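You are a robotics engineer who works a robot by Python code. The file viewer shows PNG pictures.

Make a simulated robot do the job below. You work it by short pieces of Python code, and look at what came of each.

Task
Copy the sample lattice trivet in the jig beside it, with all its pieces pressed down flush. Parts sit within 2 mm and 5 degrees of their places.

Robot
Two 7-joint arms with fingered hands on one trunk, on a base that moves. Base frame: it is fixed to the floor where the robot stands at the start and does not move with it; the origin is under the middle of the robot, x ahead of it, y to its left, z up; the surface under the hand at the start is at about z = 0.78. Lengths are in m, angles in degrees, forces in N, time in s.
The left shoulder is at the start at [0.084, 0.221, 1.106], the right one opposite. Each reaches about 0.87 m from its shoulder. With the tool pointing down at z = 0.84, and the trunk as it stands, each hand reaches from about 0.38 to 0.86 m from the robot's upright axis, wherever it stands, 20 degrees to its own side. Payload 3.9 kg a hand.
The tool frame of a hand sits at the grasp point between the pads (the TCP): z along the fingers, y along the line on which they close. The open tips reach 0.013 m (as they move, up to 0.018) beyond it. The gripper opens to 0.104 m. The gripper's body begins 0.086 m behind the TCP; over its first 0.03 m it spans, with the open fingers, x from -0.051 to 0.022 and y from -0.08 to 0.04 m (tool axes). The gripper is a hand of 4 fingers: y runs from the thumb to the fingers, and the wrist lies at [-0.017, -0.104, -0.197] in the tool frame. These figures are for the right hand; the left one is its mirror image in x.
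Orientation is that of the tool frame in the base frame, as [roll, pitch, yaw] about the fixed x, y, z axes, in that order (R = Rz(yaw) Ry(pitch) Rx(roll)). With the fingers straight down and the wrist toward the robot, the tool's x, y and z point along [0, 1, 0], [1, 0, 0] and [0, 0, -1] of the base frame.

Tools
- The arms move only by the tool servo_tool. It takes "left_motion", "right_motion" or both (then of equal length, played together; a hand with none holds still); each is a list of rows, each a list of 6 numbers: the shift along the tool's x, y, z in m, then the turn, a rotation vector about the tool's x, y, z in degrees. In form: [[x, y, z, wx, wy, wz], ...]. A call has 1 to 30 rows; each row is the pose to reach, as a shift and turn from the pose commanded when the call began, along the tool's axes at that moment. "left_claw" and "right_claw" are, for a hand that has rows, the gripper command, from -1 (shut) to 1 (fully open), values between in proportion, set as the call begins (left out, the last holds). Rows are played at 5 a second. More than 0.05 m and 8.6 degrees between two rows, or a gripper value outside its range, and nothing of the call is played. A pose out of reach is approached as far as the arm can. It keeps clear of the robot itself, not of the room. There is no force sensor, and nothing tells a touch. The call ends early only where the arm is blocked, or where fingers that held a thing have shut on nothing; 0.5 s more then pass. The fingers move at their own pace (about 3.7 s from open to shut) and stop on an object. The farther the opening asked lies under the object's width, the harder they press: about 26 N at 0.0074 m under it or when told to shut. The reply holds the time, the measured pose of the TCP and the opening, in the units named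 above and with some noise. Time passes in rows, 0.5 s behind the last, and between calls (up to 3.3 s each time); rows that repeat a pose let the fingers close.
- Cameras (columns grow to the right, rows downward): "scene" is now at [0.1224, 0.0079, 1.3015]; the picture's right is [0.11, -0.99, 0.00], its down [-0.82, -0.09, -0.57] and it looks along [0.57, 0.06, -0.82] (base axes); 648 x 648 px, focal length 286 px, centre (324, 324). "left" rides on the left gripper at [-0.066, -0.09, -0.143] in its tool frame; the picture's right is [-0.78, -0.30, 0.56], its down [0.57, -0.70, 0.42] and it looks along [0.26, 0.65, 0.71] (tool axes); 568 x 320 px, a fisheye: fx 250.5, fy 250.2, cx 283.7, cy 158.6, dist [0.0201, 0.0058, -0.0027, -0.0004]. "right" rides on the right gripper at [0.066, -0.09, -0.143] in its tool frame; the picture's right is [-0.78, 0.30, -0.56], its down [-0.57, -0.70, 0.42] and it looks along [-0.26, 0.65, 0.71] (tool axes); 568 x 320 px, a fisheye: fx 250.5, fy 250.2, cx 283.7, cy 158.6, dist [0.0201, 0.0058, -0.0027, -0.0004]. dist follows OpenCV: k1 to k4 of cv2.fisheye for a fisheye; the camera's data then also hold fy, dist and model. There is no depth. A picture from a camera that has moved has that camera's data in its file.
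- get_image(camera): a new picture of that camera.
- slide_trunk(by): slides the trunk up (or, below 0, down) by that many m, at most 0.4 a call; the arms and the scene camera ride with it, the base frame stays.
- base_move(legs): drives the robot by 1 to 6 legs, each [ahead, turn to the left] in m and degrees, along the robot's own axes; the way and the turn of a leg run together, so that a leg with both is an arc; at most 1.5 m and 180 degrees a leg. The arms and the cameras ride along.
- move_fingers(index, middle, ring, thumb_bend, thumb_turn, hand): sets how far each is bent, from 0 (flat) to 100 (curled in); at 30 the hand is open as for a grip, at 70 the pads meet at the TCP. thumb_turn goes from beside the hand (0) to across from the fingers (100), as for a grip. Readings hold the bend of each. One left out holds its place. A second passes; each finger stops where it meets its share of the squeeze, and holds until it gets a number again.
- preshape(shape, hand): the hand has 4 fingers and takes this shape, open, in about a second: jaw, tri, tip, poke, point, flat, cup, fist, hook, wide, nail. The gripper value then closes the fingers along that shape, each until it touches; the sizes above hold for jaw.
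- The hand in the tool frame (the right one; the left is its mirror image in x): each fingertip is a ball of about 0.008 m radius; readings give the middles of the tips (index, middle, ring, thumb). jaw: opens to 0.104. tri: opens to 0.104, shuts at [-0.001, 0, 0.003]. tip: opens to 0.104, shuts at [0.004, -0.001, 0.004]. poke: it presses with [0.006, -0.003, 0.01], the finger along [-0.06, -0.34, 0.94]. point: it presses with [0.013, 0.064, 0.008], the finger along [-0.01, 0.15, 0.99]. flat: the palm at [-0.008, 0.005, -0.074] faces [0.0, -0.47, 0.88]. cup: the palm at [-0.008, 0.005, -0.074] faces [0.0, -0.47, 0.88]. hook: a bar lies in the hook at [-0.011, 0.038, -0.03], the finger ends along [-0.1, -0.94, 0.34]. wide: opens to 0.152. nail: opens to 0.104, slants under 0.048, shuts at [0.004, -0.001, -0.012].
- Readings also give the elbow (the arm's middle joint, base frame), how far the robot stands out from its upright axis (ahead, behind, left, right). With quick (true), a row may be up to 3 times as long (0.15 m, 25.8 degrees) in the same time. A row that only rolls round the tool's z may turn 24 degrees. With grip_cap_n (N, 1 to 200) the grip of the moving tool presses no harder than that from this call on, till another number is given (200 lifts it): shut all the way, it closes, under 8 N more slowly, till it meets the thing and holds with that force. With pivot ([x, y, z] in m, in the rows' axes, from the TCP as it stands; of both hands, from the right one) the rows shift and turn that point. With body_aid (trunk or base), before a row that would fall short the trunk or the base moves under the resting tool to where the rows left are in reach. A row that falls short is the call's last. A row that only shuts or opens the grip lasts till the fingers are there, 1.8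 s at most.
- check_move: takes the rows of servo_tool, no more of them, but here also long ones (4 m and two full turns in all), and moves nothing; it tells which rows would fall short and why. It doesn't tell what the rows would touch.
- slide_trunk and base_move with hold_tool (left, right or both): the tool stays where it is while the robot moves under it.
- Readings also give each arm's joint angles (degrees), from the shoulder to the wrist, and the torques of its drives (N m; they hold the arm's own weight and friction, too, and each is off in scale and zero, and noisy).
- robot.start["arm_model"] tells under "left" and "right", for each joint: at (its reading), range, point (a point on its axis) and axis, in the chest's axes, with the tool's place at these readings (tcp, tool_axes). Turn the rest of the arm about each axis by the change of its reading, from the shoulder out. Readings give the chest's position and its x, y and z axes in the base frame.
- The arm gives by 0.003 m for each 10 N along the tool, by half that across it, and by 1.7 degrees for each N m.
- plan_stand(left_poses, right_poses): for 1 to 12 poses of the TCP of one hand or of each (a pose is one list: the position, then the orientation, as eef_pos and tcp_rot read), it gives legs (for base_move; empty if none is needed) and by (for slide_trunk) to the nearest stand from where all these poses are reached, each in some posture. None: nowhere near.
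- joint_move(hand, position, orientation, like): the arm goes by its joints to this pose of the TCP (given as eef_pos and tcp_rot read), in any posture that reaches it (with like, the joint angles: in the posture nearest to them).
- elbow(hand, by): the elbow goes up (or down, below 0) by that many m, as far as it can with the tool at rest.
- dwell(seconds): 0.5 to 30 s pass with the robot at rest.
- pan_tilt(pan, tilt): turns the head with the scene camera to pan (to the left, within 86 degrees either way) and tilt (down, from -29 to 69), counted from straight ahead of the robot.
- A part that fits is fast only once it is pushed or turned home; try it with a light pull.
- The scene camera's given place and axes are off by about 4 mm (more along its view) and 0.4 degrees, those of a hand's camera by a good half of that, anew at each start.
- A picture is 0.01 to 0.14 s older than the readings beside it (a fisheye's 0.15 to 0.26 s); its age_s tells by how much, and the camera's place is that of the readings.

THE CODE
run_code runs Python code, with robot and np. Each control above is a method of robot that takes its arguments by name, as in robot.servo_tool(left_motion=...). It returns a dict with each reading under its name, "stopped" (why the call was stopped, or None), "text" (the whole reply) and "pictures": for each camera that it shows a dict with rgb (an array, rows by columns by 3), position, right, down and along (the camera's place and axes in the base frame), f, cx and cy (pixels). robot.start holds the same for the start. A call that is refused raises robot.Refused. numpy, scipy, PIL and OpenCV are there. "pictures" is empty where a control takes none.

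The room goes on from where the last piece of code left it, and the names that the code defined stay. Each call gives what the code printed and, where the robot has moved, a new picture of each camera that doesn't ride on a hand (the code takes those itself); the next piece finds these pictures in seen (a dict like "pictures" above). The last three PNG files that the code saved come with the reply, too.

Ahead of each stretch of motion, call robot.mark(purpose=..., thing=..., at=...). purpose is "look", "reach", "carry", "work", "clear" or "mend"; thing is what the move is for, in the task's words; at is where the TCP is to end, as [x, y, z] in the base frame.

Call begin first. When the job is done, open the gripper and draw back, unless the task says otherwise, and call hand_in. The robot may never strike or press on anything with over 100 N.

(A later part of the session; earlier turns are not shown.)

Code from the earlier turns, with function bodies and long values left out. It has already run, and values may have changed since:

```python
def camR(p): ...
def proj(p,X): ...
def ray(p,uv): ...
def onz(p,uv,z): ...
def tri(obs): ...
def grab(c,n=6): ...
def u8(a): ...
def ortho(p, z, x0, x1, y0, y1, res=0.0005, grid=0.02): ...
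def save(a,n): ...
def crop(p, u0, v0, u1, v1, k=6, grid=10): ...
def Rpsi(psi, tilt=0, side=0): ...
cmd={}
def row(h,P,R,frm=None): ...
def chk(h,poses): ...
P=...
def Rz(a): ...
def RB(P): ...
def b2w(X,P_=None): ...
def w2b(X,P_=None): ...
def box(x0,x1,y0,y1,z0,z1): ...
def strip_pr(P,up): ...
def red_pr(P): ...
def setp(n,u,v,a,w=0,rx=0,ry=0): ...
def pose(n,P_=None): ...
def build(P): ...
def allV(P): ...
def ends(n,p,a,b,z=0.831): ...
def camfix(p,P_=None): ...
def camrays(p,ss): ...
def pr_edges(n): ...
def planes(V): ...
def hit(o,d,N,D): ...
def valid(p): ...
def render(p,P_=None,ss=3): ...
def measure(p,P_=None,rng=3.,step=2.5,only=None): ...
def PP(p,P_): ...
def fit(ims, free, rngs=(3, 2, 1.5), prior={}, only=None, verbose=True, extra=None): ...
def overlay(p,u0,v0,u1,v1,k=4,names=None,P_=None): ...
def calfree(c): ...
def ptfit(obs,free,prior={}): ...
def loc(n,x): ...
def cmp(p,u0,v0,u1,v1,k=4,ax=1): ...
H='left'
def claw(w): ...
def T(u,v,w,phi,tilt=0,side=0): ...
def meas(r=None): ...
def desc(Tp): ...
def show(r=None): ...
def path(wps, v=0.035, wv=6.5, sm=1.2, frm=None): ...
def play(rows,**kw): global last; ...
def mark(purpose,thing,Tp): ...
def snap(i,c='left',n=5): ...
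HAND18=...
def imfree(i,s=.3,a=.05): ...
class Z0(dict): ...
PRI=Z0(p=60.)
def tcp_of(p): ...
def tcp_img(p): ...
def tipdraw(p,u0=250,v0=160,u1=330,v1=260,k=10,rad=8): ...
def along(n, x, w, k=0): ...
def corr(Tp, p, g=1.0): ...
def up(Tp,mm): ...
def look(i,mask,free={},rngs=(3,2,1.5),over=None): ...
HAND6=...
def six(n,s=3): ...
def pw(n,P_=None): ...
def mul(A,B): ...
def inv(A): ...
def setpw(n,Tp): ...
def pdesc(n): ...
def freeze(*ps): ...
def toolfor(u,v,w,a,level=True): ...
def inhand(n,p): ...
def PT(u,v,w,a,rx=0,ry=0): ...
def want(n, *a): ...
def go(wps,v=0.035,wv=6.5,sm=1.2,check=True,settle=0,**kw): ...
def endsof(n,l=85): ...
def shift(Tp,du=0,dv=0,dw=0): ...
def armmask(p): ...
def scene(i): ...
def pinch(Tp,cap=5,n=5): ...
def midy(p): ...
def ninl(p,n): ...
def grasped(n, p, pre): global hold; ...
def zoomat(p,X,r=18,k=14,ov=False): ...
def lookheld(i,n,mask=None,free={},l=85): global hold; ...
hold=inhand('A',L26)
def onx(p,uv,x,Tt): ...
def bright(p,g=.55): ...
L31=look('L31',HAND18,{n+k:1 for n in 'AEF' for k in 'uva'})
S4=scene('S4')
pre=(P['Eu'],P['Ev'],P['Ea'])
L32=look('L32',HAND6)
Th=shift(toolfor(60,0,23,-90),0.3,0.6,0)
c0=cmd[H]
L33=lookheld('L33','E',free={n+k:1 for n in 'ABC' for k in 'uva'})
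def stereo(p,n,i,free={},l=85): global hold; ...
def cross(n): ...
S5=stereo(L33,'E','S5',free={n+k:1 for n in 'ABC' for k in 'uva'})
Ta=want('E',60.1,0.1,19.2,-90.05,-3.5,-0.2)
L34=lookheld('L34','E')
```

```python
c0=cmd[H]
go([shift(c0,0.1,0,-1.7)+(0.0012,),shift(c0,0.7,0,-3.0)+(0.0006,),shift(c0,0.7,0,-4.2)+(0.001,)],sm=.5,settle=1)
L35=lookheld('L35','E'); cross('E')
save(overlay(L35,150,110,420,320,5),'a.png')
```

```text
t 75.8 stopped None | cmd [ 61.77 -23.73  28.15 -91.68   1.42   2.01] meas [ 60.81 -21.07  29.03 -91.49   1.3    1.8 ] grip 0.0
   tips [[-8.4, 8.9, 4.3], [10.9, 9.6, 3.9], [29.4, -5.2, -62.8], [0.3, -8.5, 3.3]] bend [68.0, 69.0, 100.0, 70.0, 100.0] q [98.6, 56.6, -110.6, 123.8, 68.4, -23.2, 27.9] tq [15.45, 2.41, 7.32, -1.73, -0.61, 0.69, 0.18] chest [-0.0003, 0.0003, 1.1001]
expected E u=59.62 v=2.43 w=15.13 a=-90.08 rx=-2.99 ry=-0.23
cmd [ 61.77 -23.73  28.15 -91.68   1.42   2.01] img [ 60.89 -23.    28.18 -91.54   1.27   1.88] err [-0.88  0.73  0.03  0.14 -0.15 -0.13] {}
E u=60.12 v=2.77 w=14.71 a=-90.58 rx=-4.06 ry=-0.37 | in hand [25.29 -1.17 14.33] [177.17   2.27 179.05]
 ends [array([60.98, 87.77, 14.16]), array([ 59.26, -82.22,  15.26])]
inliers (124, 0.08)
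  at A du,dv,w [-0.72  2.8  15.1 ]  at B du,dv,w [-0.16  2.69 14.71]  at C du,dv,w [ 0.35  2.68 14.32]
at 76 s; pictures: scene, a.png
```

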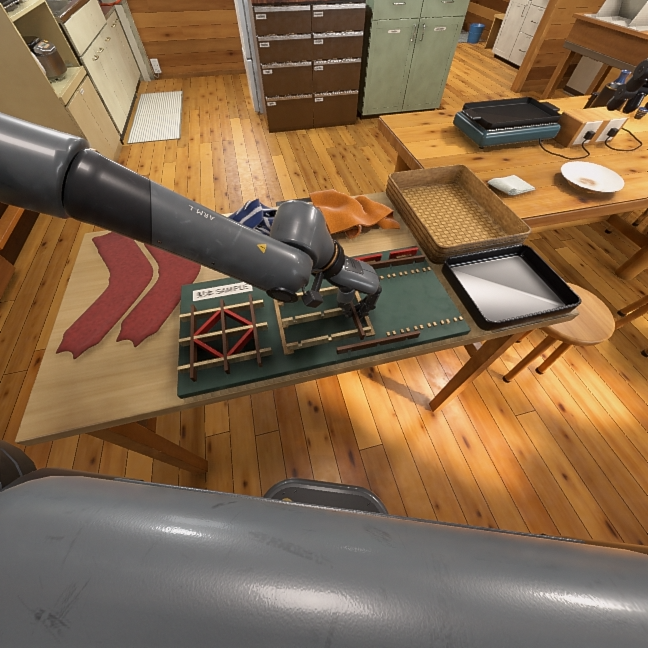

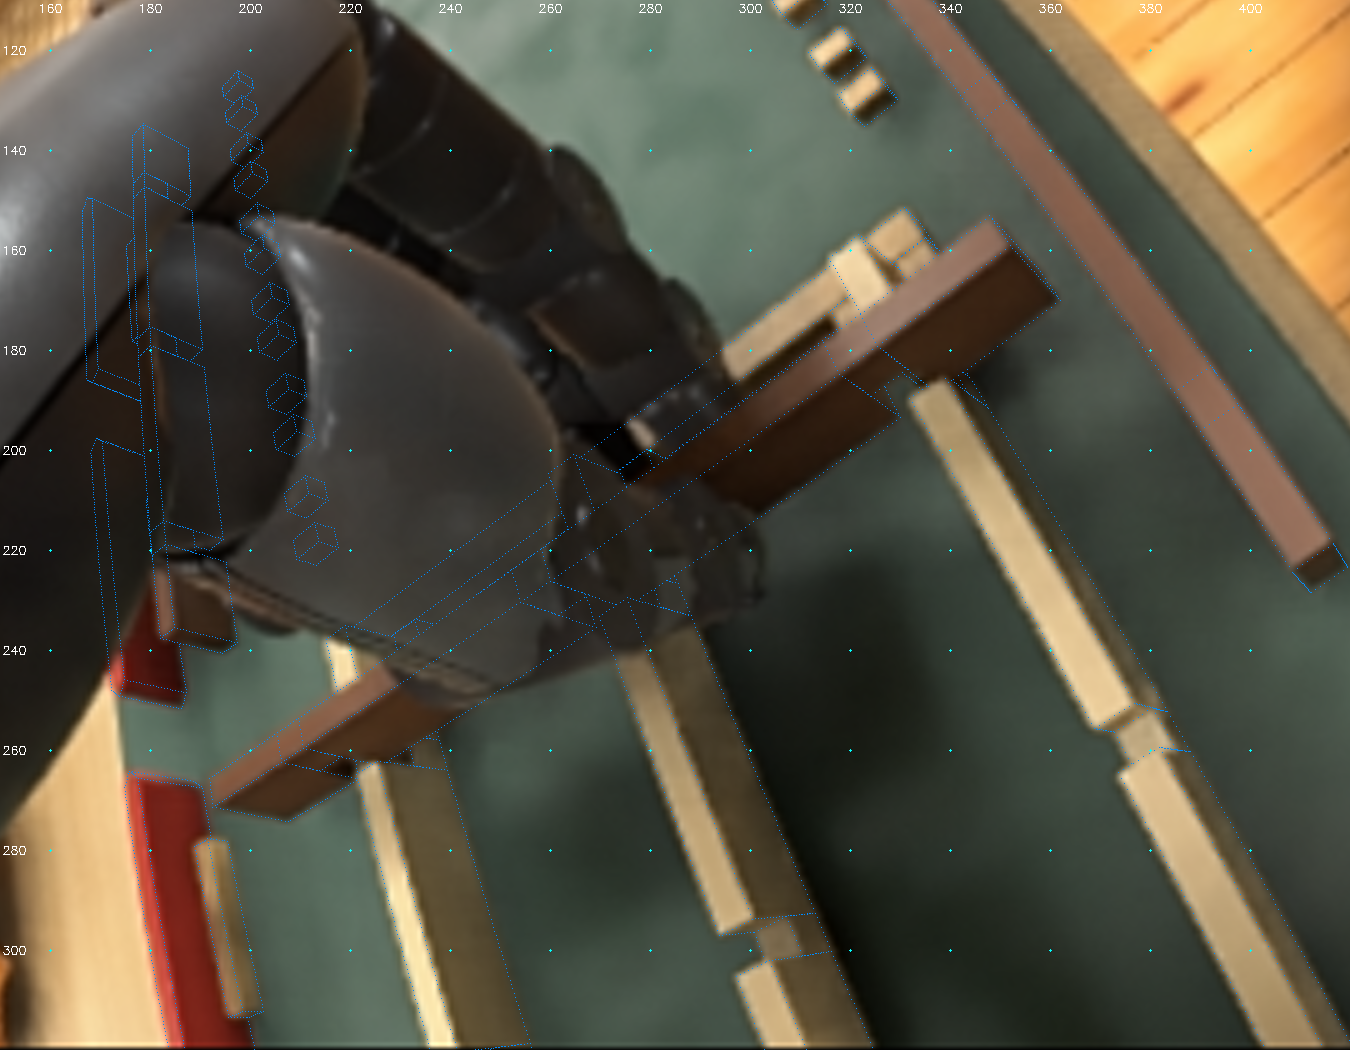

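```python
Ta=want('E',60.3,0.3,10.3,-90.45,-2.0,-0.2)
go([Ta+(0.0015,)],sm=.7,wv=1.2,settle=2)
ABC={n+k:1 for n in 'ABC' for k in 'uva'}
L36=lookheld('L36','E',free=ABC); cross('E')
save(overlay(L36,150,110,420,320,5),'a.png')
```

```text
t 77.3 stopped None | cmd [ 61.53 -26.24  23.72 -91.54  -0.64   2.22] meas [ 62.05 -26.02  25.23 -91.56  -0.7    2.  ] grip 0.0
   tips [[-8.4, 8.9, 4.3], [10.9, 9.6, 3.9], [29.4, -5.2, -62.8], [0.3, -10.8, 4.3]] bend [68.0, 69.0, 100.0, 70.0, 100.0] q [95.0, 57.8, -109.3, 124.6, 61.3, -22.6, 31.7] tq [14.52, 1.2, 7.17, -0.67, -0.42, 0.97, 0.26] chest [-0.0001, 0.0003, 1.1001]
expected E u=61.19 v=-1.46 w=11.24 a=-90.52 rx=-2.20 ry=-0.28
cmd [ 61.53 -26.24  23.72 -91.54  -0.64   2.22] img [ 61.64 -26.92  24.4  -91.54  -0.71   2.04] err [ 0.11 -0.68  0.68  0.   -0.07 -0.18] {'Au': 0.05, 'Av': -60.97, 'Aa': 179.55, 'Bu': 0.17, 'Bv': -0.95, 'Ba': 179.8, 'Cu': 0.19, 'Cv': 60.46, 'Ca': -0.13}
E u=60.09 v=-1.20 w=12.55 a=-89.92 rx=-0.28 ry=0.13 | in hand [25.23 -2.39 12.73] [178.96   1.89 178.38]
 ends [array([59.97, 83.8 , 12.74]), array([ 60.21, -86.2 ,  12.36])]
inliers (115, 0.09)
  at A du,dv,w [ 0.12  0.24 12.42]  at B du,dv,w [-0.08 -0.04 12.55]  at C du,dv,w [-0.18 -1.53 12.68]
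at 77 s; pictures: scene, a.png
```

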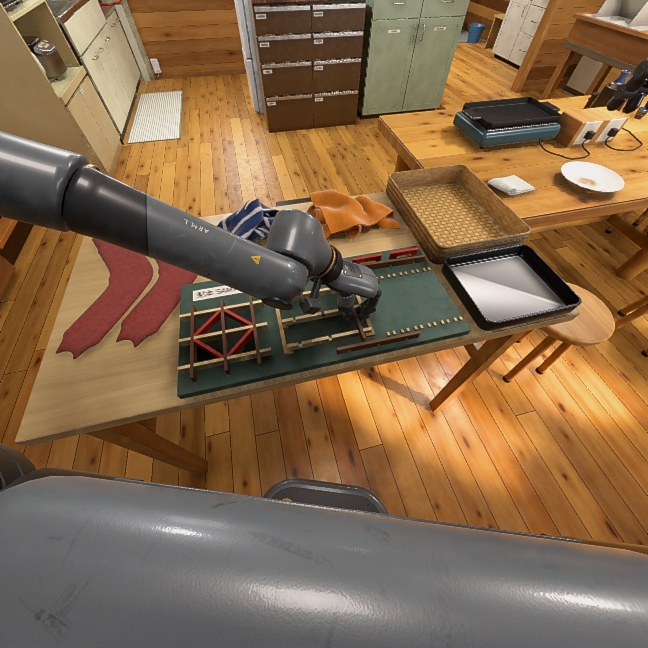

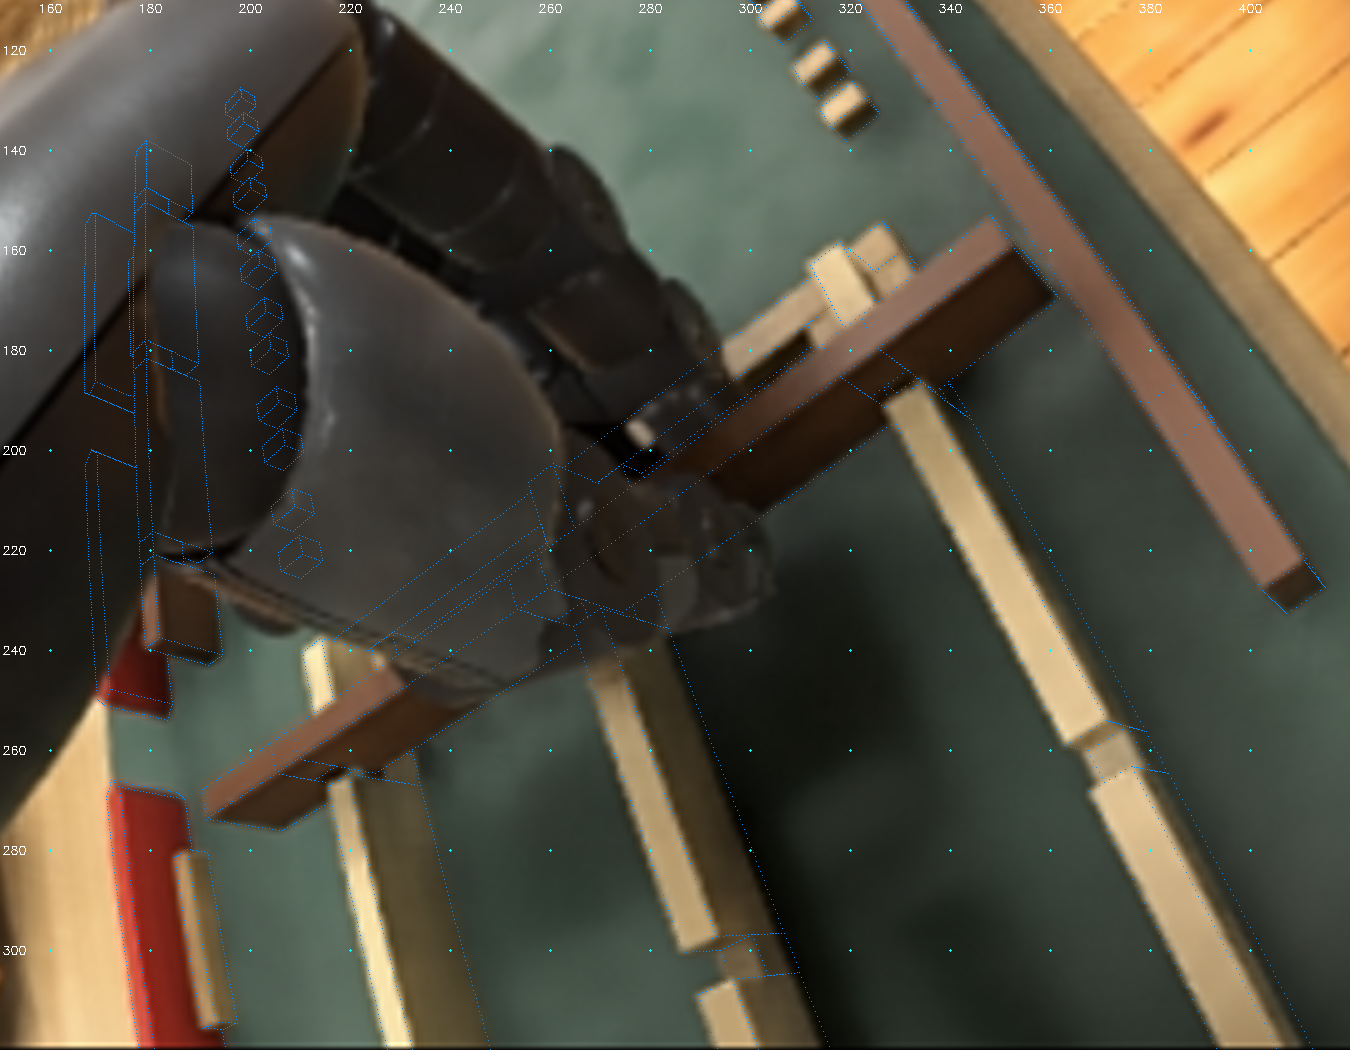

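```python
ABC={**{n+k:1 for n in 'ABC' for k in 'uva'},**{n+'rx':4 for n in 'ABC'}}
S6=stereo(L36,'E','S6',free={**ABC,**{n+'w':.5 for n in 'ABC'},**{n+'ry':.3 for n in 'ABC'}})
def cross(n):
    R,t=pose(n)
    for m in 'ABC':
        Rm,tm=pose(m); d=[t+R@np.array([s*60,0,0]) for s in (-1,0,1)]; l=[tm+Rm@np.array([s*60,0,0]) for s in (-1,0,1)]
        e=min((a-b for a in d for b in l),key=lambda e:np.hypot(e[0],e[1])); h=min(max(e[2],0),18); e[:2]-=Rm[:2,2]*h; print('  at',m,'du,dv,w',e.round(2),end='')
    print()
cross('E')
save(np.hstack([zoomat(dict(L36,rgb=bright(L36,.45)['rgb']),X,22,14) for X in ((60,-60,16),(60,60,16))]),'a.png'); save(overlay(S6,270,260,400,360,8),'b.png')
```

```text
stereo {'Au': 0.24, 'Av': -59.67, 'Aa': 179.96, 'Bu': 0.25, 'Bv': 0.44, 'Ba': 180.07, 'Cu': 0.22, 'Cv': 60.46, 'Ca': -0.09, 'Arx': -5.51, 'Brx': -5.66, 'Crx': 0.73, 'Aw': 0.11, 'Bw': 0.18, 'Cw': 0.01, 'Ary': 0.01, 'Bry': -0.0, 'Cry': -0.0}
E u=60.72 v=-1.05 w=11.67 a=-89.65 rx=-0.22 ry=0.62 | in hand [25.32 -2.01 13.34] [178.91   1.5  178.12]
 ends [array([60.19, 83.94, 12.59]), array([ 61.24, -86.04,  10.75])]
  at A du,dv,w [ 0.85 -0.29 10.89]  at B du,dv,w [ 0.47 -0.43 11.49]  at C du,dv,w [ 0.13 -1.26 12.31]
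at 77 s; pictures: a.png, b.png
```

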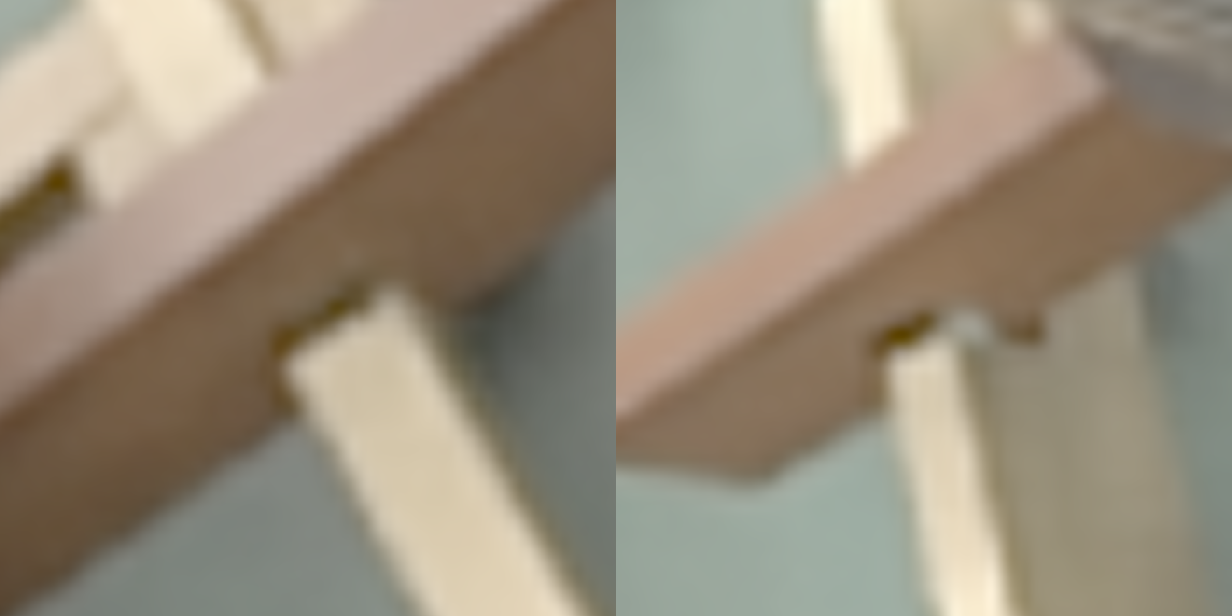

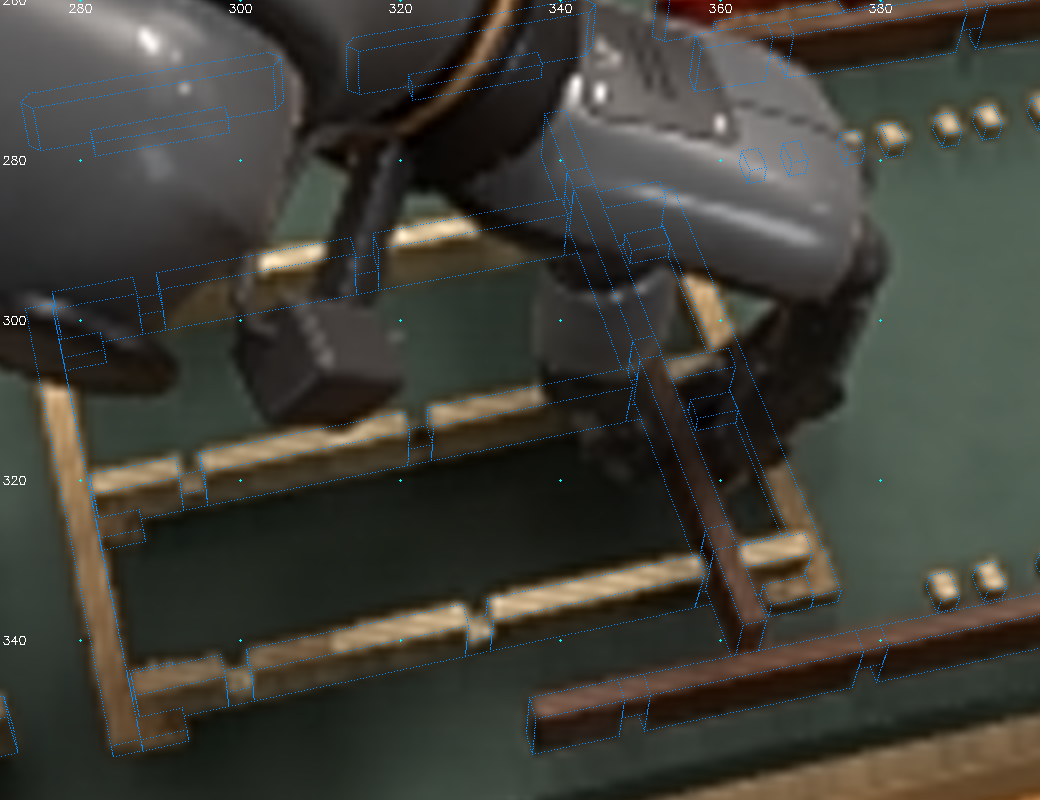

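```python
for n in 'ABC': P[n+'w']=0;P[n+'ry']=0
c0=cmd[H]
go([shift(c0,-0.45,1.3,-0.5)+(0.001,)],sm=.5,settle=2)
P['Arx']=P['Brx']=-1.5; P['Av']=-59.8; P['Bv']=0.3
L37=lookheld('L37','E',free=ABC); cross('E')
S7=stereo(L37,'E','S7',free=ABC); cross('E')
save(np.hstack([zoomat(dict(L37,rgb=bright(L37,.45)['rgb']),X,22,14) for X in ((60,-60,16),(60,60,16))]),'a.png')
```

```text
t 78.4 stopped None | cmd [ 61.08 -24.94  23.22 -91.54  -0.64   2.22] meas [ 62.11 -23.59  24.93 -91.46  -0.8    2.1 ] grip 0.0
   tips [[-8.4, 8.9, 4.3], [10.9, 9.6, 3.9], [29.4, -5.2, -62.8], [0.3, -10.8, 4.3]] bend [68.0, 69.0, 100.0, 70.0, 100.0] q [95.2, 57.8, -109.5, 124.5, 61.9, -22.3, 31.0] tq [14.85, 2.23, 7.45, -1.51, -0.6, 0.68, 0.27] chest [-0.0003, 0.0002, 1.1001]
expected E u=59.87 v=-0.04 w=11.17 a=-89.61 rx=-0.21 ry=0.66
cmd [ 61.08 -24.94  23.22 -91.54  -0.64   2.22] img [ 60.72 -25.69  23.88 -91.57  -0.74   2.02] err [-0.36 -0.75  0.66 -0.03 -0.1  -0.2 ] {'Au': -0.14, 'Av': -59.88, 'Aa': 179.85, 'Bu': 0.07, 'Bv': 0.36, 'Ba': 180.04, 'Cu': 0.02, 'Cv': 60.64, 'Ca': -0.08, 'Arx': 0.02, 'Brx': 0.32, 'Crx': 0.63}
E u=59.65 v=-0.08 w=11.37 a=-89.83 rx=-0.10 ry=0.39 | in hand [25.11 -1.94 13.38] [179.09   1.61 178.27]
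 ends [array([59.4 , 84.92, 11.95]), array([ 59.9 , -85.08,  10.79])]
inliers (120, 0.06)
  at A du,dv,w [-0.04 -0.04 10.96]  at B du,dv,w [-0.42 -0.54 11.37]  at C du,dv,w [-0.55 -0.5  11.78]
stereo {'Au': -0.05, 'Av': -59.83, 'Aa': 179.84, 'Bu': 0.16, 'Bv': 0.34, 'Ba': 180.13, 'Cu': -0.27, 'Cv': 60.65, 'Ca': -0.03, 'Arx': -0.02, 'Brx': 0.23, 'Crx': 0.87}
E u=59.87 v=0.03 w=11.12 a=-89.79 rx=-0.09 ry=0.50 | in hand [25.14 -1.86 13.5 ] [179.07   1.53 178.22]
 ends [array([59.56, 85.03, 11.87]), array([ 60.18, -84.97,  10.37])]
  at A du,dv,w [ 0.14  0.03 10.59]  at B du,dv,w [-0.29 -0.5  11.12]  at C du,dv,w [-0.08 -0.41 11.64]
at 78 s; pictures: scene, a.png
```

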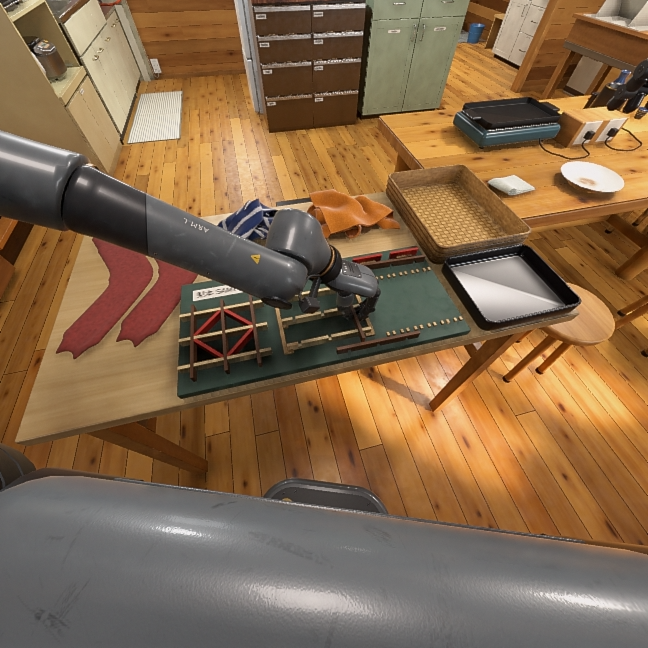

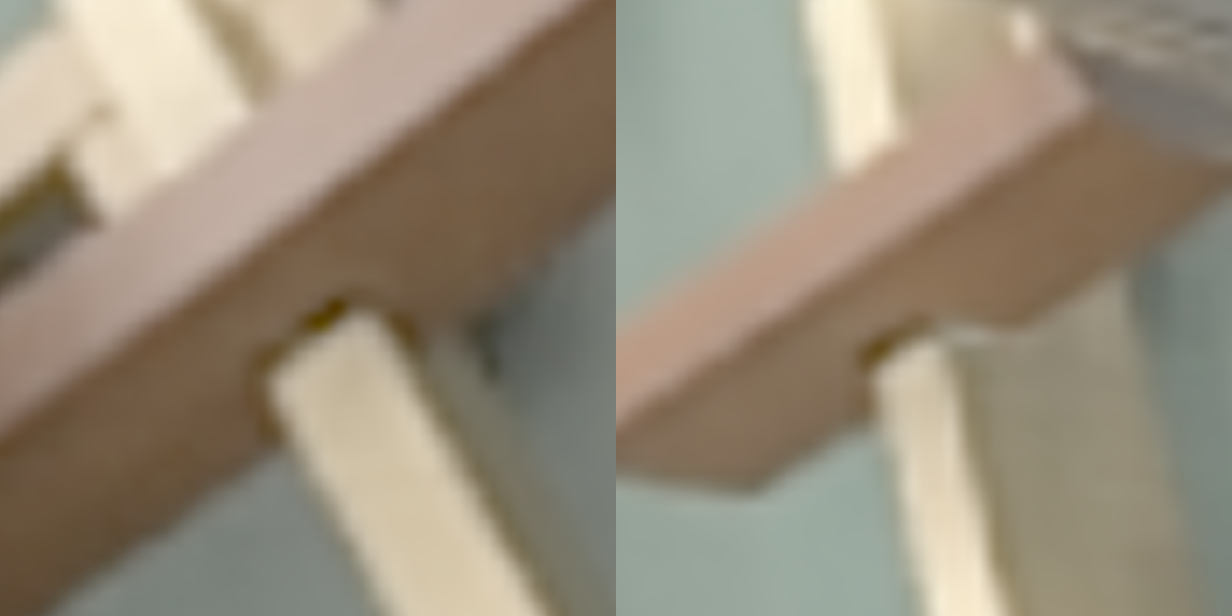

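```python
c0=cmd[H]
mark('work','first dark strip',shift(c0,0,0,-11))
go([shift(c0,0.3,0.25,-1.5)+(0.001,),shift(c0,0.3,0.25,-5)+(0.0012,)],sm=.5,settle=1)
L38=lookheld('L38','E',free=ABC); cross('E')
S8=stereo(L38,'E','S8',free=ABC); cross('E')
save(np.hstack([zoomat(dict(L38,rgb=bright(L38,.45)['rgb']),X,22,14) for X in ((60,-60,16),(60,60,16))]),'a.png')
```

```text
t 79.9 stopped None | cmd [ 61.38 -24.69  18.22 -91.54  -0.64   2.22] meas [ 61.43 -24.83  20.33 -91.56  -0.7    2.1 ] grip 0.0
   tips [[-7.3, 10.0, 4.9], [10.9, 9.6, 3.9], [29.4, -5.2, -62.8], [0.1, -9.3, 3.3]] bend [67.0, 69.0, 100.0, 70.0, 100.0] q [94.3, 57.8, -109.4, 124.3, 60.7, -22.4, 31.5] tq [14.05, 1.72, 7.36, -1.13, -0.57, 0.75, 0.3] chest [-0.0003, 0.0003, 1.1001]
expected E u=59.17 v=-0.12 w=6.99 a=-89.72 rx=-0.07 ry=0.66
cmd [ 61.38 -24.69  18.22 -91.54  -0.64   2.22] img [ 59.94 -25.81  19.75 -91.56  -0.76   2.05] err [-1.44 -1.12  1.53 -0.02 -0.12 -0.17] {'Au': -0.13, 'Av': -59.65, 'Aa': 179.89, 'Bu': -0.3, 'Bv': 0.26, 'Ba': 180.08, 'Cu': -0.27, 'Cv': 60.7, 'Ca': -0.03, 'Arx': 0.19, 'Brx': -0.17, 'Crx': 1.44}
E u=58.81 v=0.08 w=7.85 a=-89.76 rx=-1.95 ry=1.18 | in hand [25.42 -1.99 12.8 ] [177.23   0.85 178.21]
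 ends [array([58.46, 85.06,  9.59]), array([ 59.17, -84.9 ,   6.1 ])]
inliers (115, 0.08)
  at A du,dv,w [-0.8  -0.17  6.62]  at B du,dv,w [-0.89 -0.23  7.85]  at C du,dv,w [-1.17 -0.37  9.08]
stereo {'Au': -0.09, 'Av': -59.63, 'Aa': 179.91, 'Bu': -0.29, 'Bv': 0.22, 'Ba': 180.13, 'Cu': -0.27, 'Cv': 60.73, 'Ca': -0.03, 'Arx': 0.11, 'Brx': -0.25, 'Crx': 1.66}
E u=58.95 v=0.16 w=7.66 a=-89.71 rx=-1.95 ry=1.26 | in hand [25.47 -1.92 12.92] [177.2    0.79 178.17]
 ends [array([58.53, 85.14,  9.53]), array([ 59.38, -84.81,   5.8 ])]
  at A du,dv,w [-0.66 -0.1   6.35]  at B du,dv,w [-0.75 -0.17  7.66]  at C du,dv,w [-1.07 -0.29  8.98]
at 80 s; pictures: scene, a.png
```

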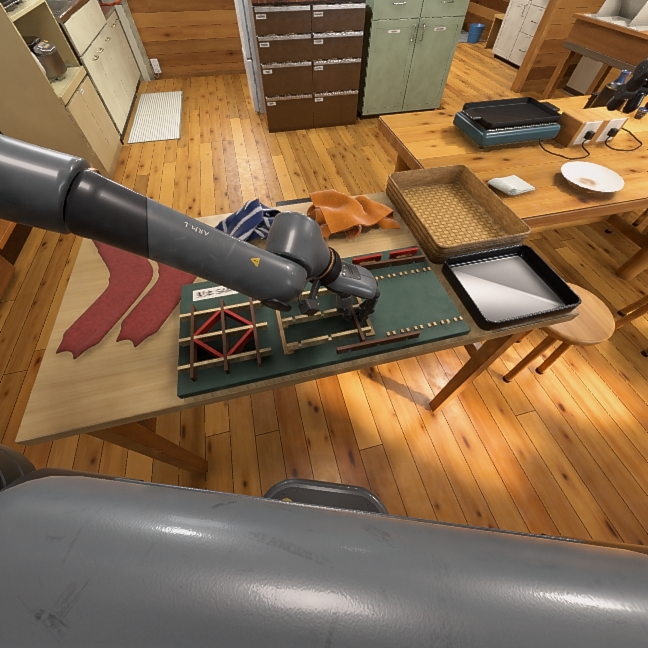

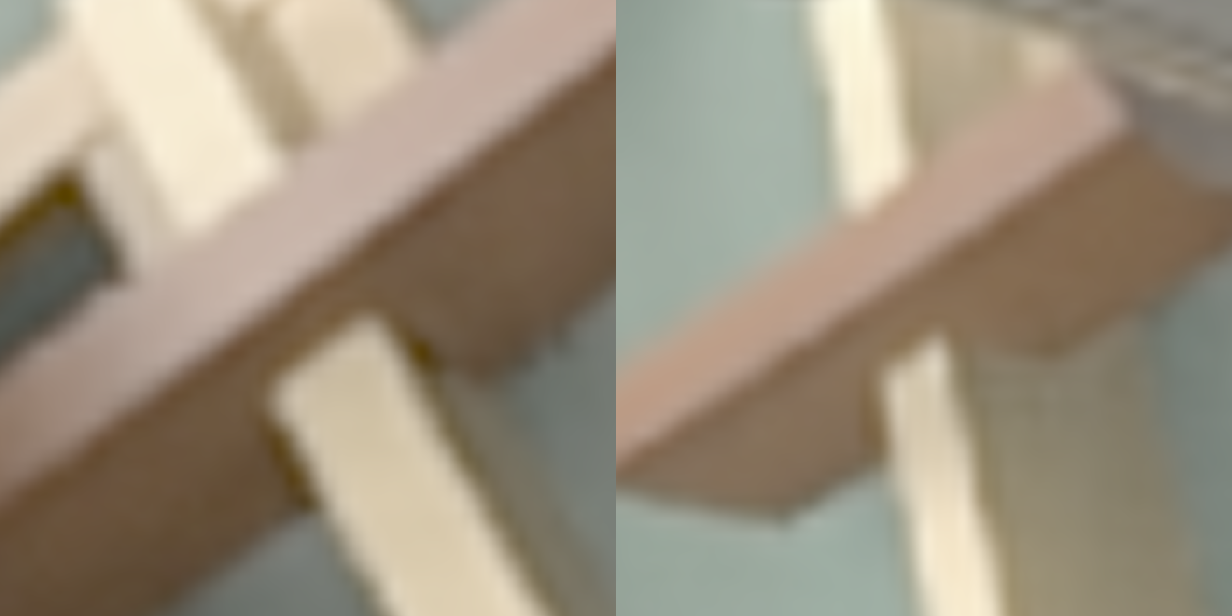

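```python
c0=cmd[H]
Ta=shift(want('E',P['Eu']+1.1,P['Ev']+0.1,P['Ew'],P['Ea']-0.5,P['Erx'],P['Ery']),0,0,0.3)
go([Ta+(0.0007,)],sm=.5,settle=1)
L39=lookheld('L39','E',free=ABC); cross('E')
S9=stereo(L39,'E','S9',free=ABC); cross('E')
save(np.hstack([zoomat(dict(L39,rgb=bright(L39,.45)['rgb']),X,22,14) for X in ((60,-60,16),(60,60,16))]),'a.png')
```

```text
t 80.8 stopped None | cmd [ 62.26 -24.61  18.52 -92.04  -0.64   2.22] meas [ 60.44 -24.89  21.03 -92.06  -0.7    2.  ] grip 0.0
   tips [[-8.1, 8.8, 4.5], [10.9, 9.6, 3.9], [29.4, -5.2, -62.8], [0.1, -9.3, 3.3]] bend [68.0, 69.0, 100.0, 70.0, 100.0] q [94.9, 57.5, -109.8, 124.0, 61.9, -21.9, 30.3] tq [14.39, 2.5, 7.6, -1.28, -0.62, 0.77, 0.3] chest [-0.0004, 0.0002, 1.1001]
expected E u=60.25 v=0.67 w=7.79 a=-90.21 rx=-1.82 ry=1.38
cmd [ 62.26 -24.61  18.52 -92.04  -0.64   2.22] img [ 61.06 -25.31  20.08 -92.08  -0.75   2.07] err [-1.2  -0.7   1.56 -0.04 -0.11 -0.15] {'Au': 0.15, 'Av': -59.49, 'Aa': 179.96, 'Bu': 0.15, 'Bv': 0.37, 'Ba': 180.12, 'Cu': -0.62, 'Cv': 60.83, 'Ca': 0.0, 'Arx': 0.39, 'Brx': 0.19, 'Crx': 1.06}
E u=60.07 v=0.72 w=8.37 a=-90.66 rx=-1.99 ry=1.40 | in hand [25.54 -2.09 12.62] [177.21   0.65 178.6 ]
 ends [array([61.05, 85.69, 10.45]), array([ 59.08, -84.25,   6.29])]
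inliers (118, 0.08)
  at A du,dv,w [-0.78  0.22  6.9 ]  at B du,dv,w [-0.09  0.2   8.37]  at C du,dv,w [1.38 0.05 9.84]
stereo {'Au': 0.21, 'Av': -59.49, 'Aa': 179.97, 'Bu': 0.24, 'Bv': 0.33, 'Ba': 180.16, 'Cu': -0.68, 'Cv': 60.81, 'Ca': 0.01, 'Arx': 0.33, 'Brx': 0.14, 'Crx': 1.12}
E u=60.12 v=0.72 w=8.34 a=-90.67 rx=-1.97 ry=1.41 | in hand [25.53 -2.1  12.6 ] [177.22   0.66 178.61]
 ends [array([61.11, 85.69, 10.43]), array([ 59.13, -84.25,   6.24])]
  at A du,dv,w [-0.79  0.22  6.86]  at B du,dv,w [-0.12  0.2   8.34]  at C du,dv,w [1.51 0.07 9.82]
at 81 s; pictures: scene, a.png
```

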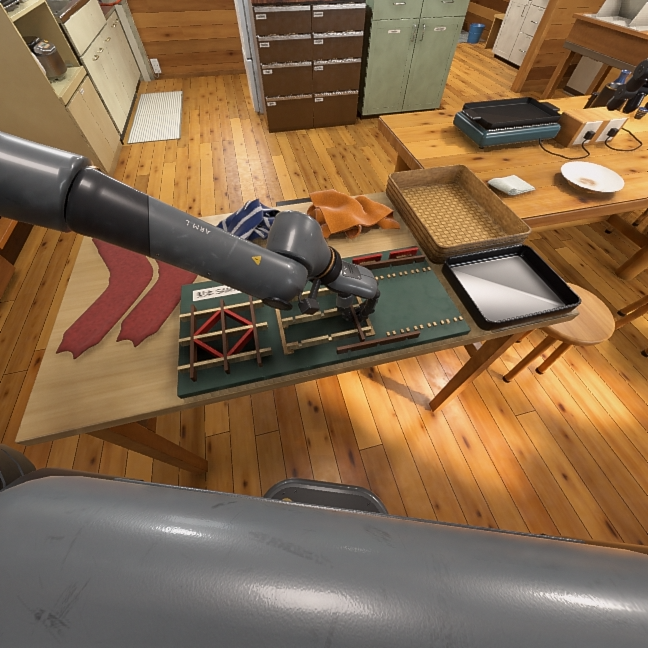

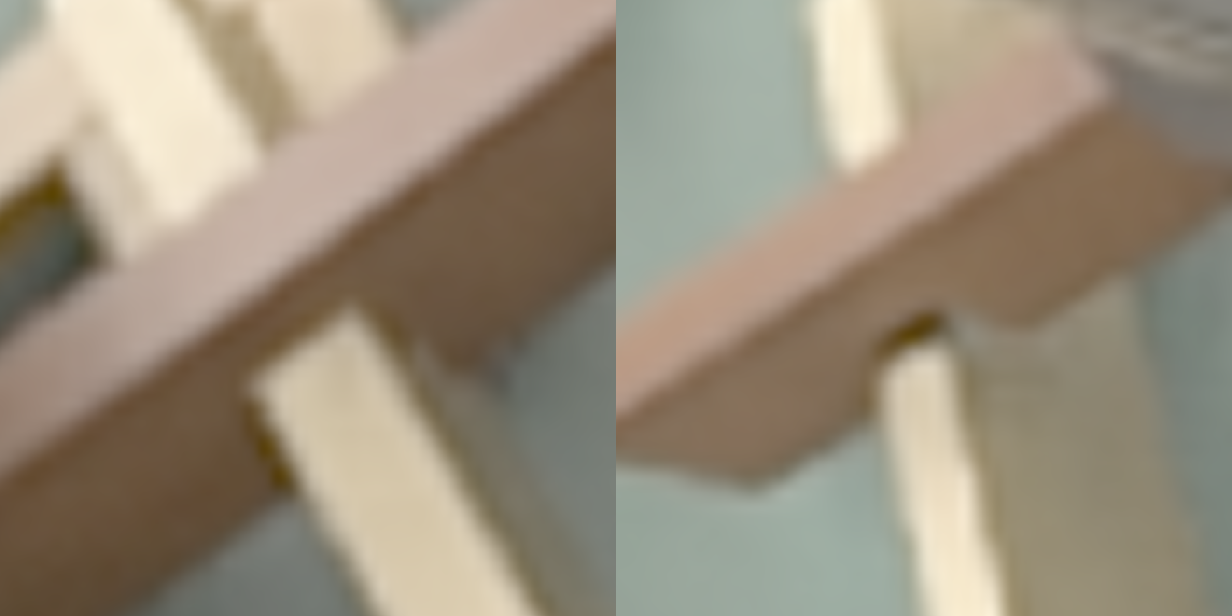

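```python
Ta=want('E',P['Eu'],P['Ev']-0.1,P['Ew']-0.3,P['Ea'],P['Erx'],P['Ery']-1.6)
Tb=want('E',P['Eu']-0.55,P['Ev']-0.15,P['Ew']-0.6,P['Ea']+0.5,P['Erx']+1,P['Ery']-2.0)
go([Ta+(0.001,),Tb+(0.0003,)],sm=.5,wv=1.2,settle=1)
L40=lookheld('L40','E',free=ABC); cross('E')
S10=stereo(L40,'E','S10',free=ABC); cross('E')
save(np.hstack([zoomat(dict(L40,rgb=bright(L40,.45)['rgb']),X,22,14) for X in ((60,-60,16),(60,60,16))]),'a.png')
```

```text
t 82.2 stopped None | cmd [ 61.75 -24.37  18.84 -91.51  -1.68   0.24] meas [ 60.15 -25.1   20.53 -91.54  -1.7    0.3 ] grip 0.0008
   tips [[-8.2, 9.7, 3.8], [10.9, 9.6, 3.9], [29.4, -5.2, -62.8], [0.1, -9.3, 3.3]] bend [69.0, 69.0, 100.0, 70.0, 100.0] q [94.7, 57.9, -110.0, 123.7, 64.1, -20.1, 29.3] tq [15.15, 1.49, 7.54, -1.39, -0.49, 0.86, 0.25] chest [-0.0002, 0.0004, 1.1001]
expected E u=59.34 v=0.22 w=7.14 a=-90.28 rx=-1.25 ry=-0.57
cmd [ 61.75 -24.37  18.84 -91.51  -1.68   0.24] img [ 60.48 -25.57  19.26 -91.54  -1.71   0.34] err [-1.27 -1.2   0.42 -0.03 -0.03  0.1 ] {'Au': 0.06, 'Av': -59.96, 'Aa': 179.94, 'Bu': -0.11, 'Bv': -0.13, 'Ba': 180.16, 'Cu': -0.6, 'Cv': 60.54, 'Ca': -0.03, 'Arx': -0.24, 'Brx': 0.08, 'Crx': 1.89}
E u=59.27 v=-0.27 w=6.71 a=-89.87 rx=-1.54 ry=-0.81 | in hand [25.18 -2.27 12.64] [176.73   1.09 178.31]
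 ends [array([59.08, 84.72,  5.51]), array([ 59.46, -85.26,   7.9 ])]
inliers (117, 0.09)
  at A du,dv,w [-0.66 -0.21  7.55]  at B du,dv,w [-0.62 -0.32  6.71]  at C du,dv,w [-0.26 -0.59  5.86]
stereo {'Au': 0.08, 'Av': -59.99, 'Aa': 179.95, 'Bu': -0.11, 'Bv': -0.16, 'Ba': 180.13, 'Cu': -0.58, 'Cv': 60.47, 'Ca': 0.01, 'Arx': -0.23, 'Brx': 0.11, 'Crx': 1.87}
E u=59.49 v=-0.19 w=6.41 a=-89.75 rx=-1.53 ry=-0.63 | in hand [25.27 -2.09 12.92] [176.73   0.93 178.21]
 ends [array([59.13, 84.8 ,  5.47]), array([ 59.86, -85.18,   7.35])]
  at A du,dv,w [-0.33 -0.12  7.07]  at B du,dv,w [-0.4  -0.18  6.41]  at C du,dv,w [-0.18 -0.49  5.74]
at 82 s; pictures: scene, a.png
```

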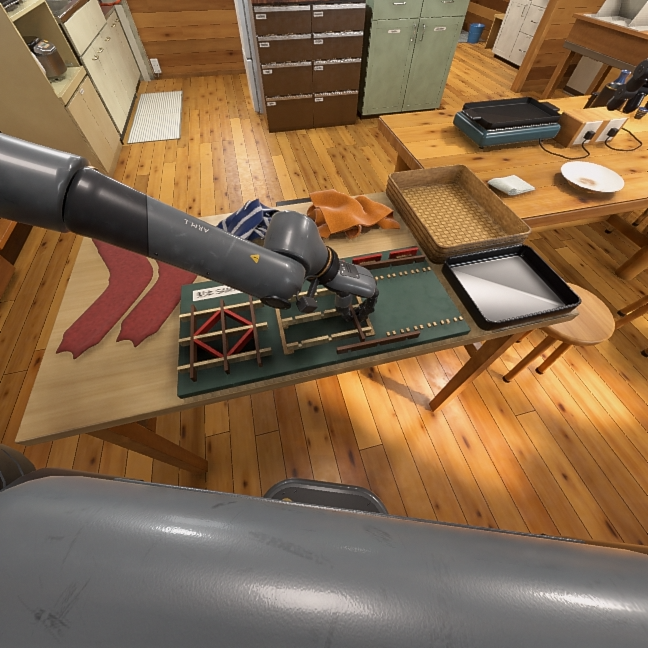

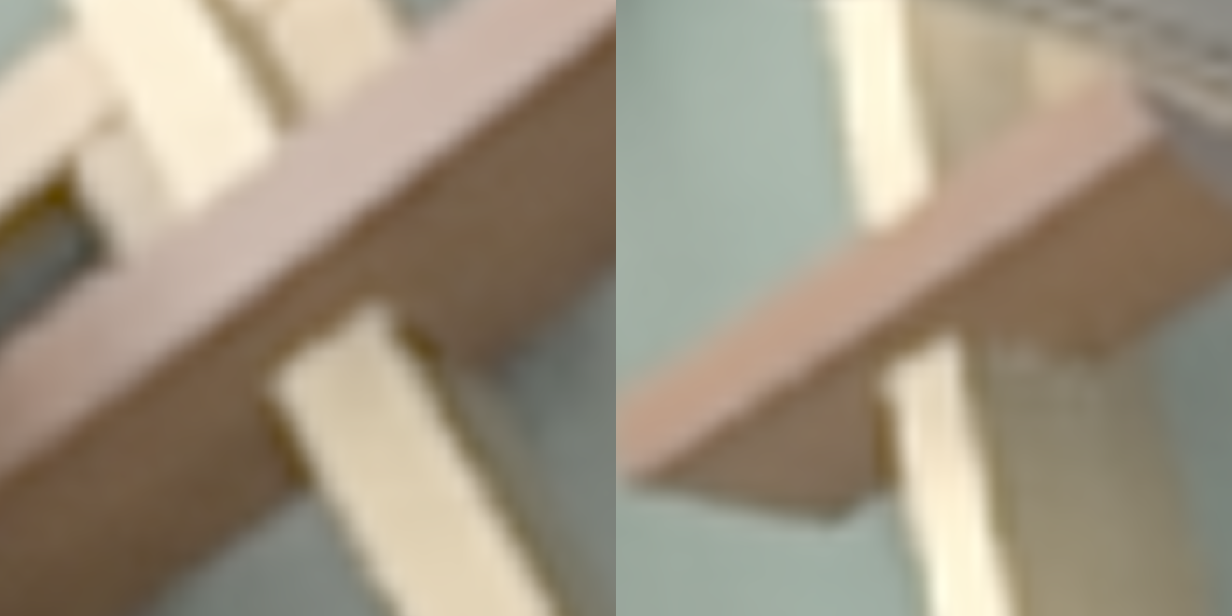

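```python
Ta=want('E',P['Eu']+0.4,0.1,-0.2,-89.9,-1.0,-0.4)
go([Ta+(0.002,)],sm=.6,settle=1)
L41=lookheld('L41','E',free=ABC); cross('E')
S11=stereo(L41,'E','S11',free=ABC); cross('E')
save(np.hstack([zoomat(dict(L41,rgb=bright(L41,.45)['rgb']),X,22,14) for X in ((60,-60,16),(60,60,16))]),'a.png')
```

```text
t 83.5 stopped None | cmd [ 61.97 -24.14  12.15 -91.65  -2.21   0.49] meas [ 61.5  -25.49  14.23 -91.54  -2.3    0.2 ] grip 0.0013
   tips [[-7.8, 9.6, 3.8], [10.6, 8.4, 3.9], [29.4, -5.2, -62.8], [0.7, -10.1, 3.2]] bend [69.0, 70.0, 100.0, 69.0, 100.0] q [93.1, 57.7, -109.5, 123.1, 62.1, -19.7, 29.9] tq [13.16, 1.66, 6.97, -1.25, -0.6, 0.59, 0.28] chest [-0.0007, 0.0004, 1.1001]
expected E u=60.62 v=0.12 w=1.23 a=-89.82 rx=-0.86 ry=-0.62
cmd [ 61.97 -24.14  12.15 -91.65  -2.21   0.49] img [ 61.45 -25.24  14.23 -91.63  -2.31   0.32] err [-0.52 -1.1   2.08  0.02 -0.1  -0.17] {'Au': 0.11, 'Av': -59.93, 'Aa': 179.91, 'Bu': 0.13, 'Bv': 0.0, 'Ba': 180.01, 'Cu': 0.16, 'Cv': 60.43, 'Ca': -0.04, 'Arx': 0.12, 'Brx': 0.28, 'Crx': 0.99}
E u=60.65 v=0.12 w=0.89 a=-89.89 rx=0.04 ry=-0.78 | in hand [25.26 -2.06 13.41] [177.72   1.03 178.23]
 ends [array([60.48, 85.12, -0.26]), array([ 60.82, -84.87,   2.04])]
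inliers (113, 0.1)
  at A du,dv,w [0.66 0.15 1.7 ]  at B du,dv,w [0.52 0.11 0.89]  at C du,dv,w [ 0.37 -0.27  0.08]
stereo {'Au': 0.17, 'Av': -59.94, 'Aa': 179.92, 'Bu': 0.2, 'Bv': -0.04, 'Ba': 180.12, 'Cu': 0.35, 'Cv': 60.35, 'Ca': -0.04, 'Arx': 0.05, 'Brx': 0.19, 'Crx': 0.85}
E u=60.74 v=0.13 w=0.86 a=-89.87 rx=0.17 ry=-0.75 | in hand [25.26 -2.05 13.38] [177.83   1.02 178.22]
 ends [array([60.56, 85.13, -0.25]), array([ 60.93, -84.86,   1.96])]
  at A du,dv,w [0.7  0.16 1.64]  at B du,dv,w [0.54 0.05 0.86]  at C du,dv,w [ 0.26 -0.17  0.07]
at 84 s; pictures: scene, a.png
```

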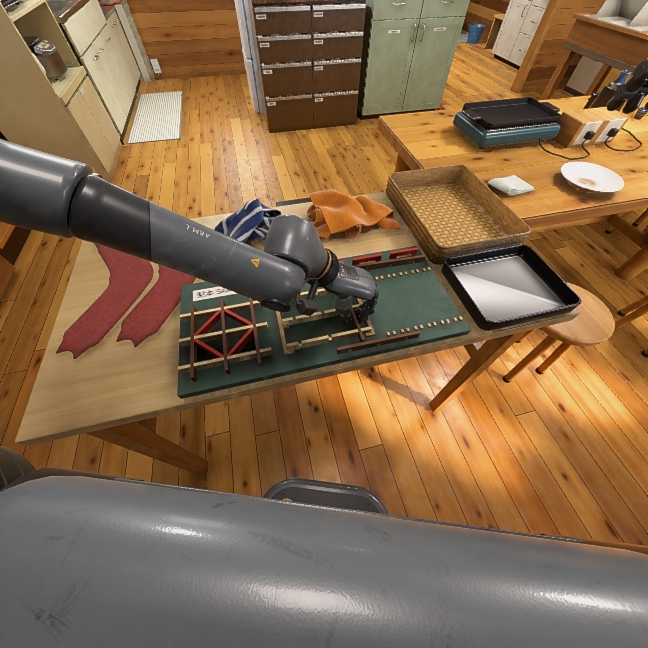

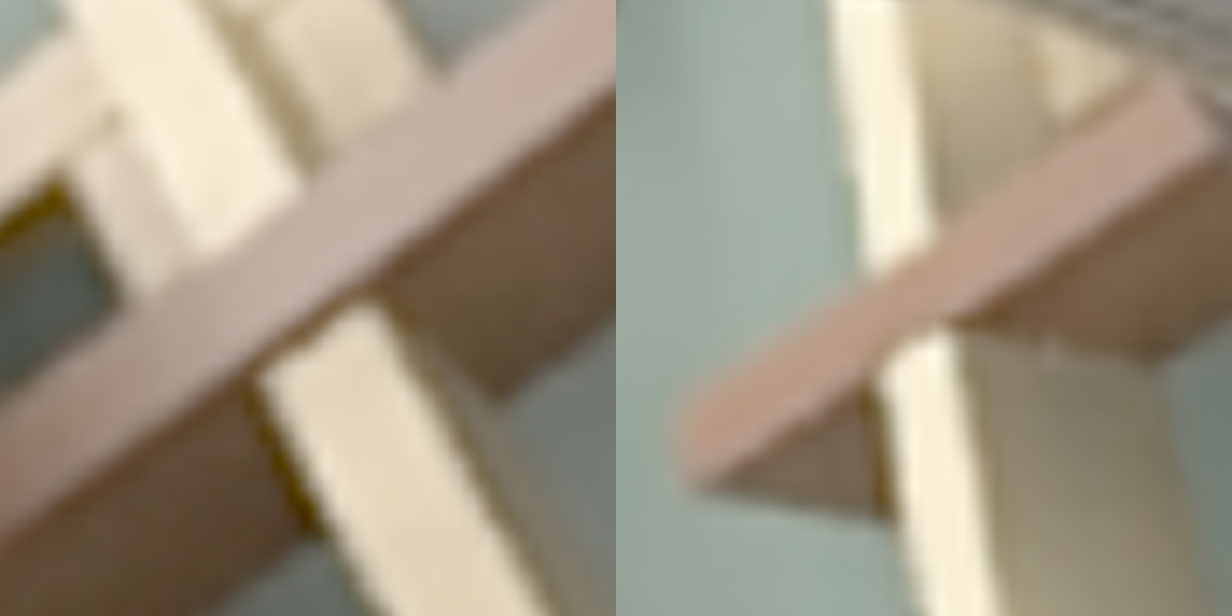

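```python
c0=cmd[H]
mark('clear','first dark strip',up(c0,30))
play([row(H,*up(c0,2))]*2,left_claw=claw(14))
setp('F',91.2,-91.4,-0.58)
gF=along('F',26.2,14.9); print(gF)
Tc=shift(T(*gF,-10),0.9,0.2,0)
mark('reach','second dark strip',Tc)
go([up(c0,32)+(0.015,),up(Tc,30),up(Tc,20)+(0.01,),up(Tc,6)+(0.009,),up(Tc,4)+(0.003,)],settle=1)
for n in 'ABC': P[n+'rx']=0
setp('A',0.2,-59.95,179.95); setp('B',0.2,0,180.05); setp('C',0.2,60.15,-0.04); setp('E',60.3,0.1,-90,1,0,-0.6)
L42=look('L42',HAND18,{**{'F'+k:1 for k in 'uva'},**six('E',2)},rngs=(3,2,1.5,1.5,1.5)); cross('E')
print(along('F',26.2,14.9))
save(overlay(L42,120,60,470,320,4),'a.png')
```

```text
t 84.4 stopped None | cmd [ 61.97 -24.14  14.15 -91.65  -2.21   0.49] meas [ 61.66 -25.34  14.93 -91.54  -2.3    0.2 ] grip 0.0061
   tips [[-7.9, 11.7, 3.5], [11.0, 10.7, 2.9], [29.4, -5.2, -62.8], [0.3, -13.2, 2.8]] bend [66.0, 68.0, 100.0, 68.0, 100.0] q [93.4, 57.6, -109.6, 123.2, 62.5, -19.7, 29.8] tq [14.15, 1.99, 7.65, -1.41, -0.57, 0.81, 0.26] chest [-0.0005, 0.0004, 1.1001]
(np.float64(117.39865761123309), np.float64(-91.66521570349086), 14.9, -0.58)
t 89.1 stopped None | cmd [118.3  -91.47  18.9   -0.58 -10.    -0.  ] meas [118.48 -91.47  19.83  -0.52  -9.9   -0.1 ] grip 0.0163
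   tips [[-8.5, 15.5, 3.0], [10.6, 14.6, 4.0], [30.2, -6.9, -54.0], [-0.3, -16.1, 1.7]] bend [65.0, 64.0, 95.0, 63.0, 100.0] q [85.5, 18.4, -97.1, 116.6, 43.9, -106.0, 138.7] tq [12.34, 1.2, 8.11, -0.23, -1.01, -0.64, 0.21] chest [0.0, -0.0005, 1.1018]
n [734] med |r| before 0.58 after 0.14
n [841] med |r| before 0.14 after 0.12
n [836] med |r| before 0.12 after 0.12
n [842] med |r| before 0.12 after 0.12
n [841] med |r| before 0.12 after 0.12
L42_x=-1.34(0.27) L42_y=-0.22(0.16) L42_z=0.46(0.17) L42_a=-0.03(0.04) L42_b=-0.09(0.06) L42_c=0.05(0.03) Fu=91.10(0.17) Fv=-91.28(0.14) Fa=-0.61(0.09) Eu=60.30(2.00) Ev=0.10(2.00) Ea=-90.00(2.00) Ew=1.00(2.00) Erx=0.00(2.00) Ery=-0.60(2.00)
cmd [118.3  -91.47  18.9   -0.58 -10.    -0.  ] cam [118.04 -91.66  19.41  -0.51  -9.96  -0.04] img [117.31 -90.88  19.92  -0.53  -9.95  -0.14]
  at A du,dv,w [0.1  0.11 1.63]  at B du,dv,w [0.1  0.05 1.  ]  at C du,dv,w [ 0.1  -0.01  0.37]
(np.float64(117.30201023464956), np.float64(-91.55657568291493), 14.9, -0.6140380917038716)
at 89 s; pictures: scene, a.png
```

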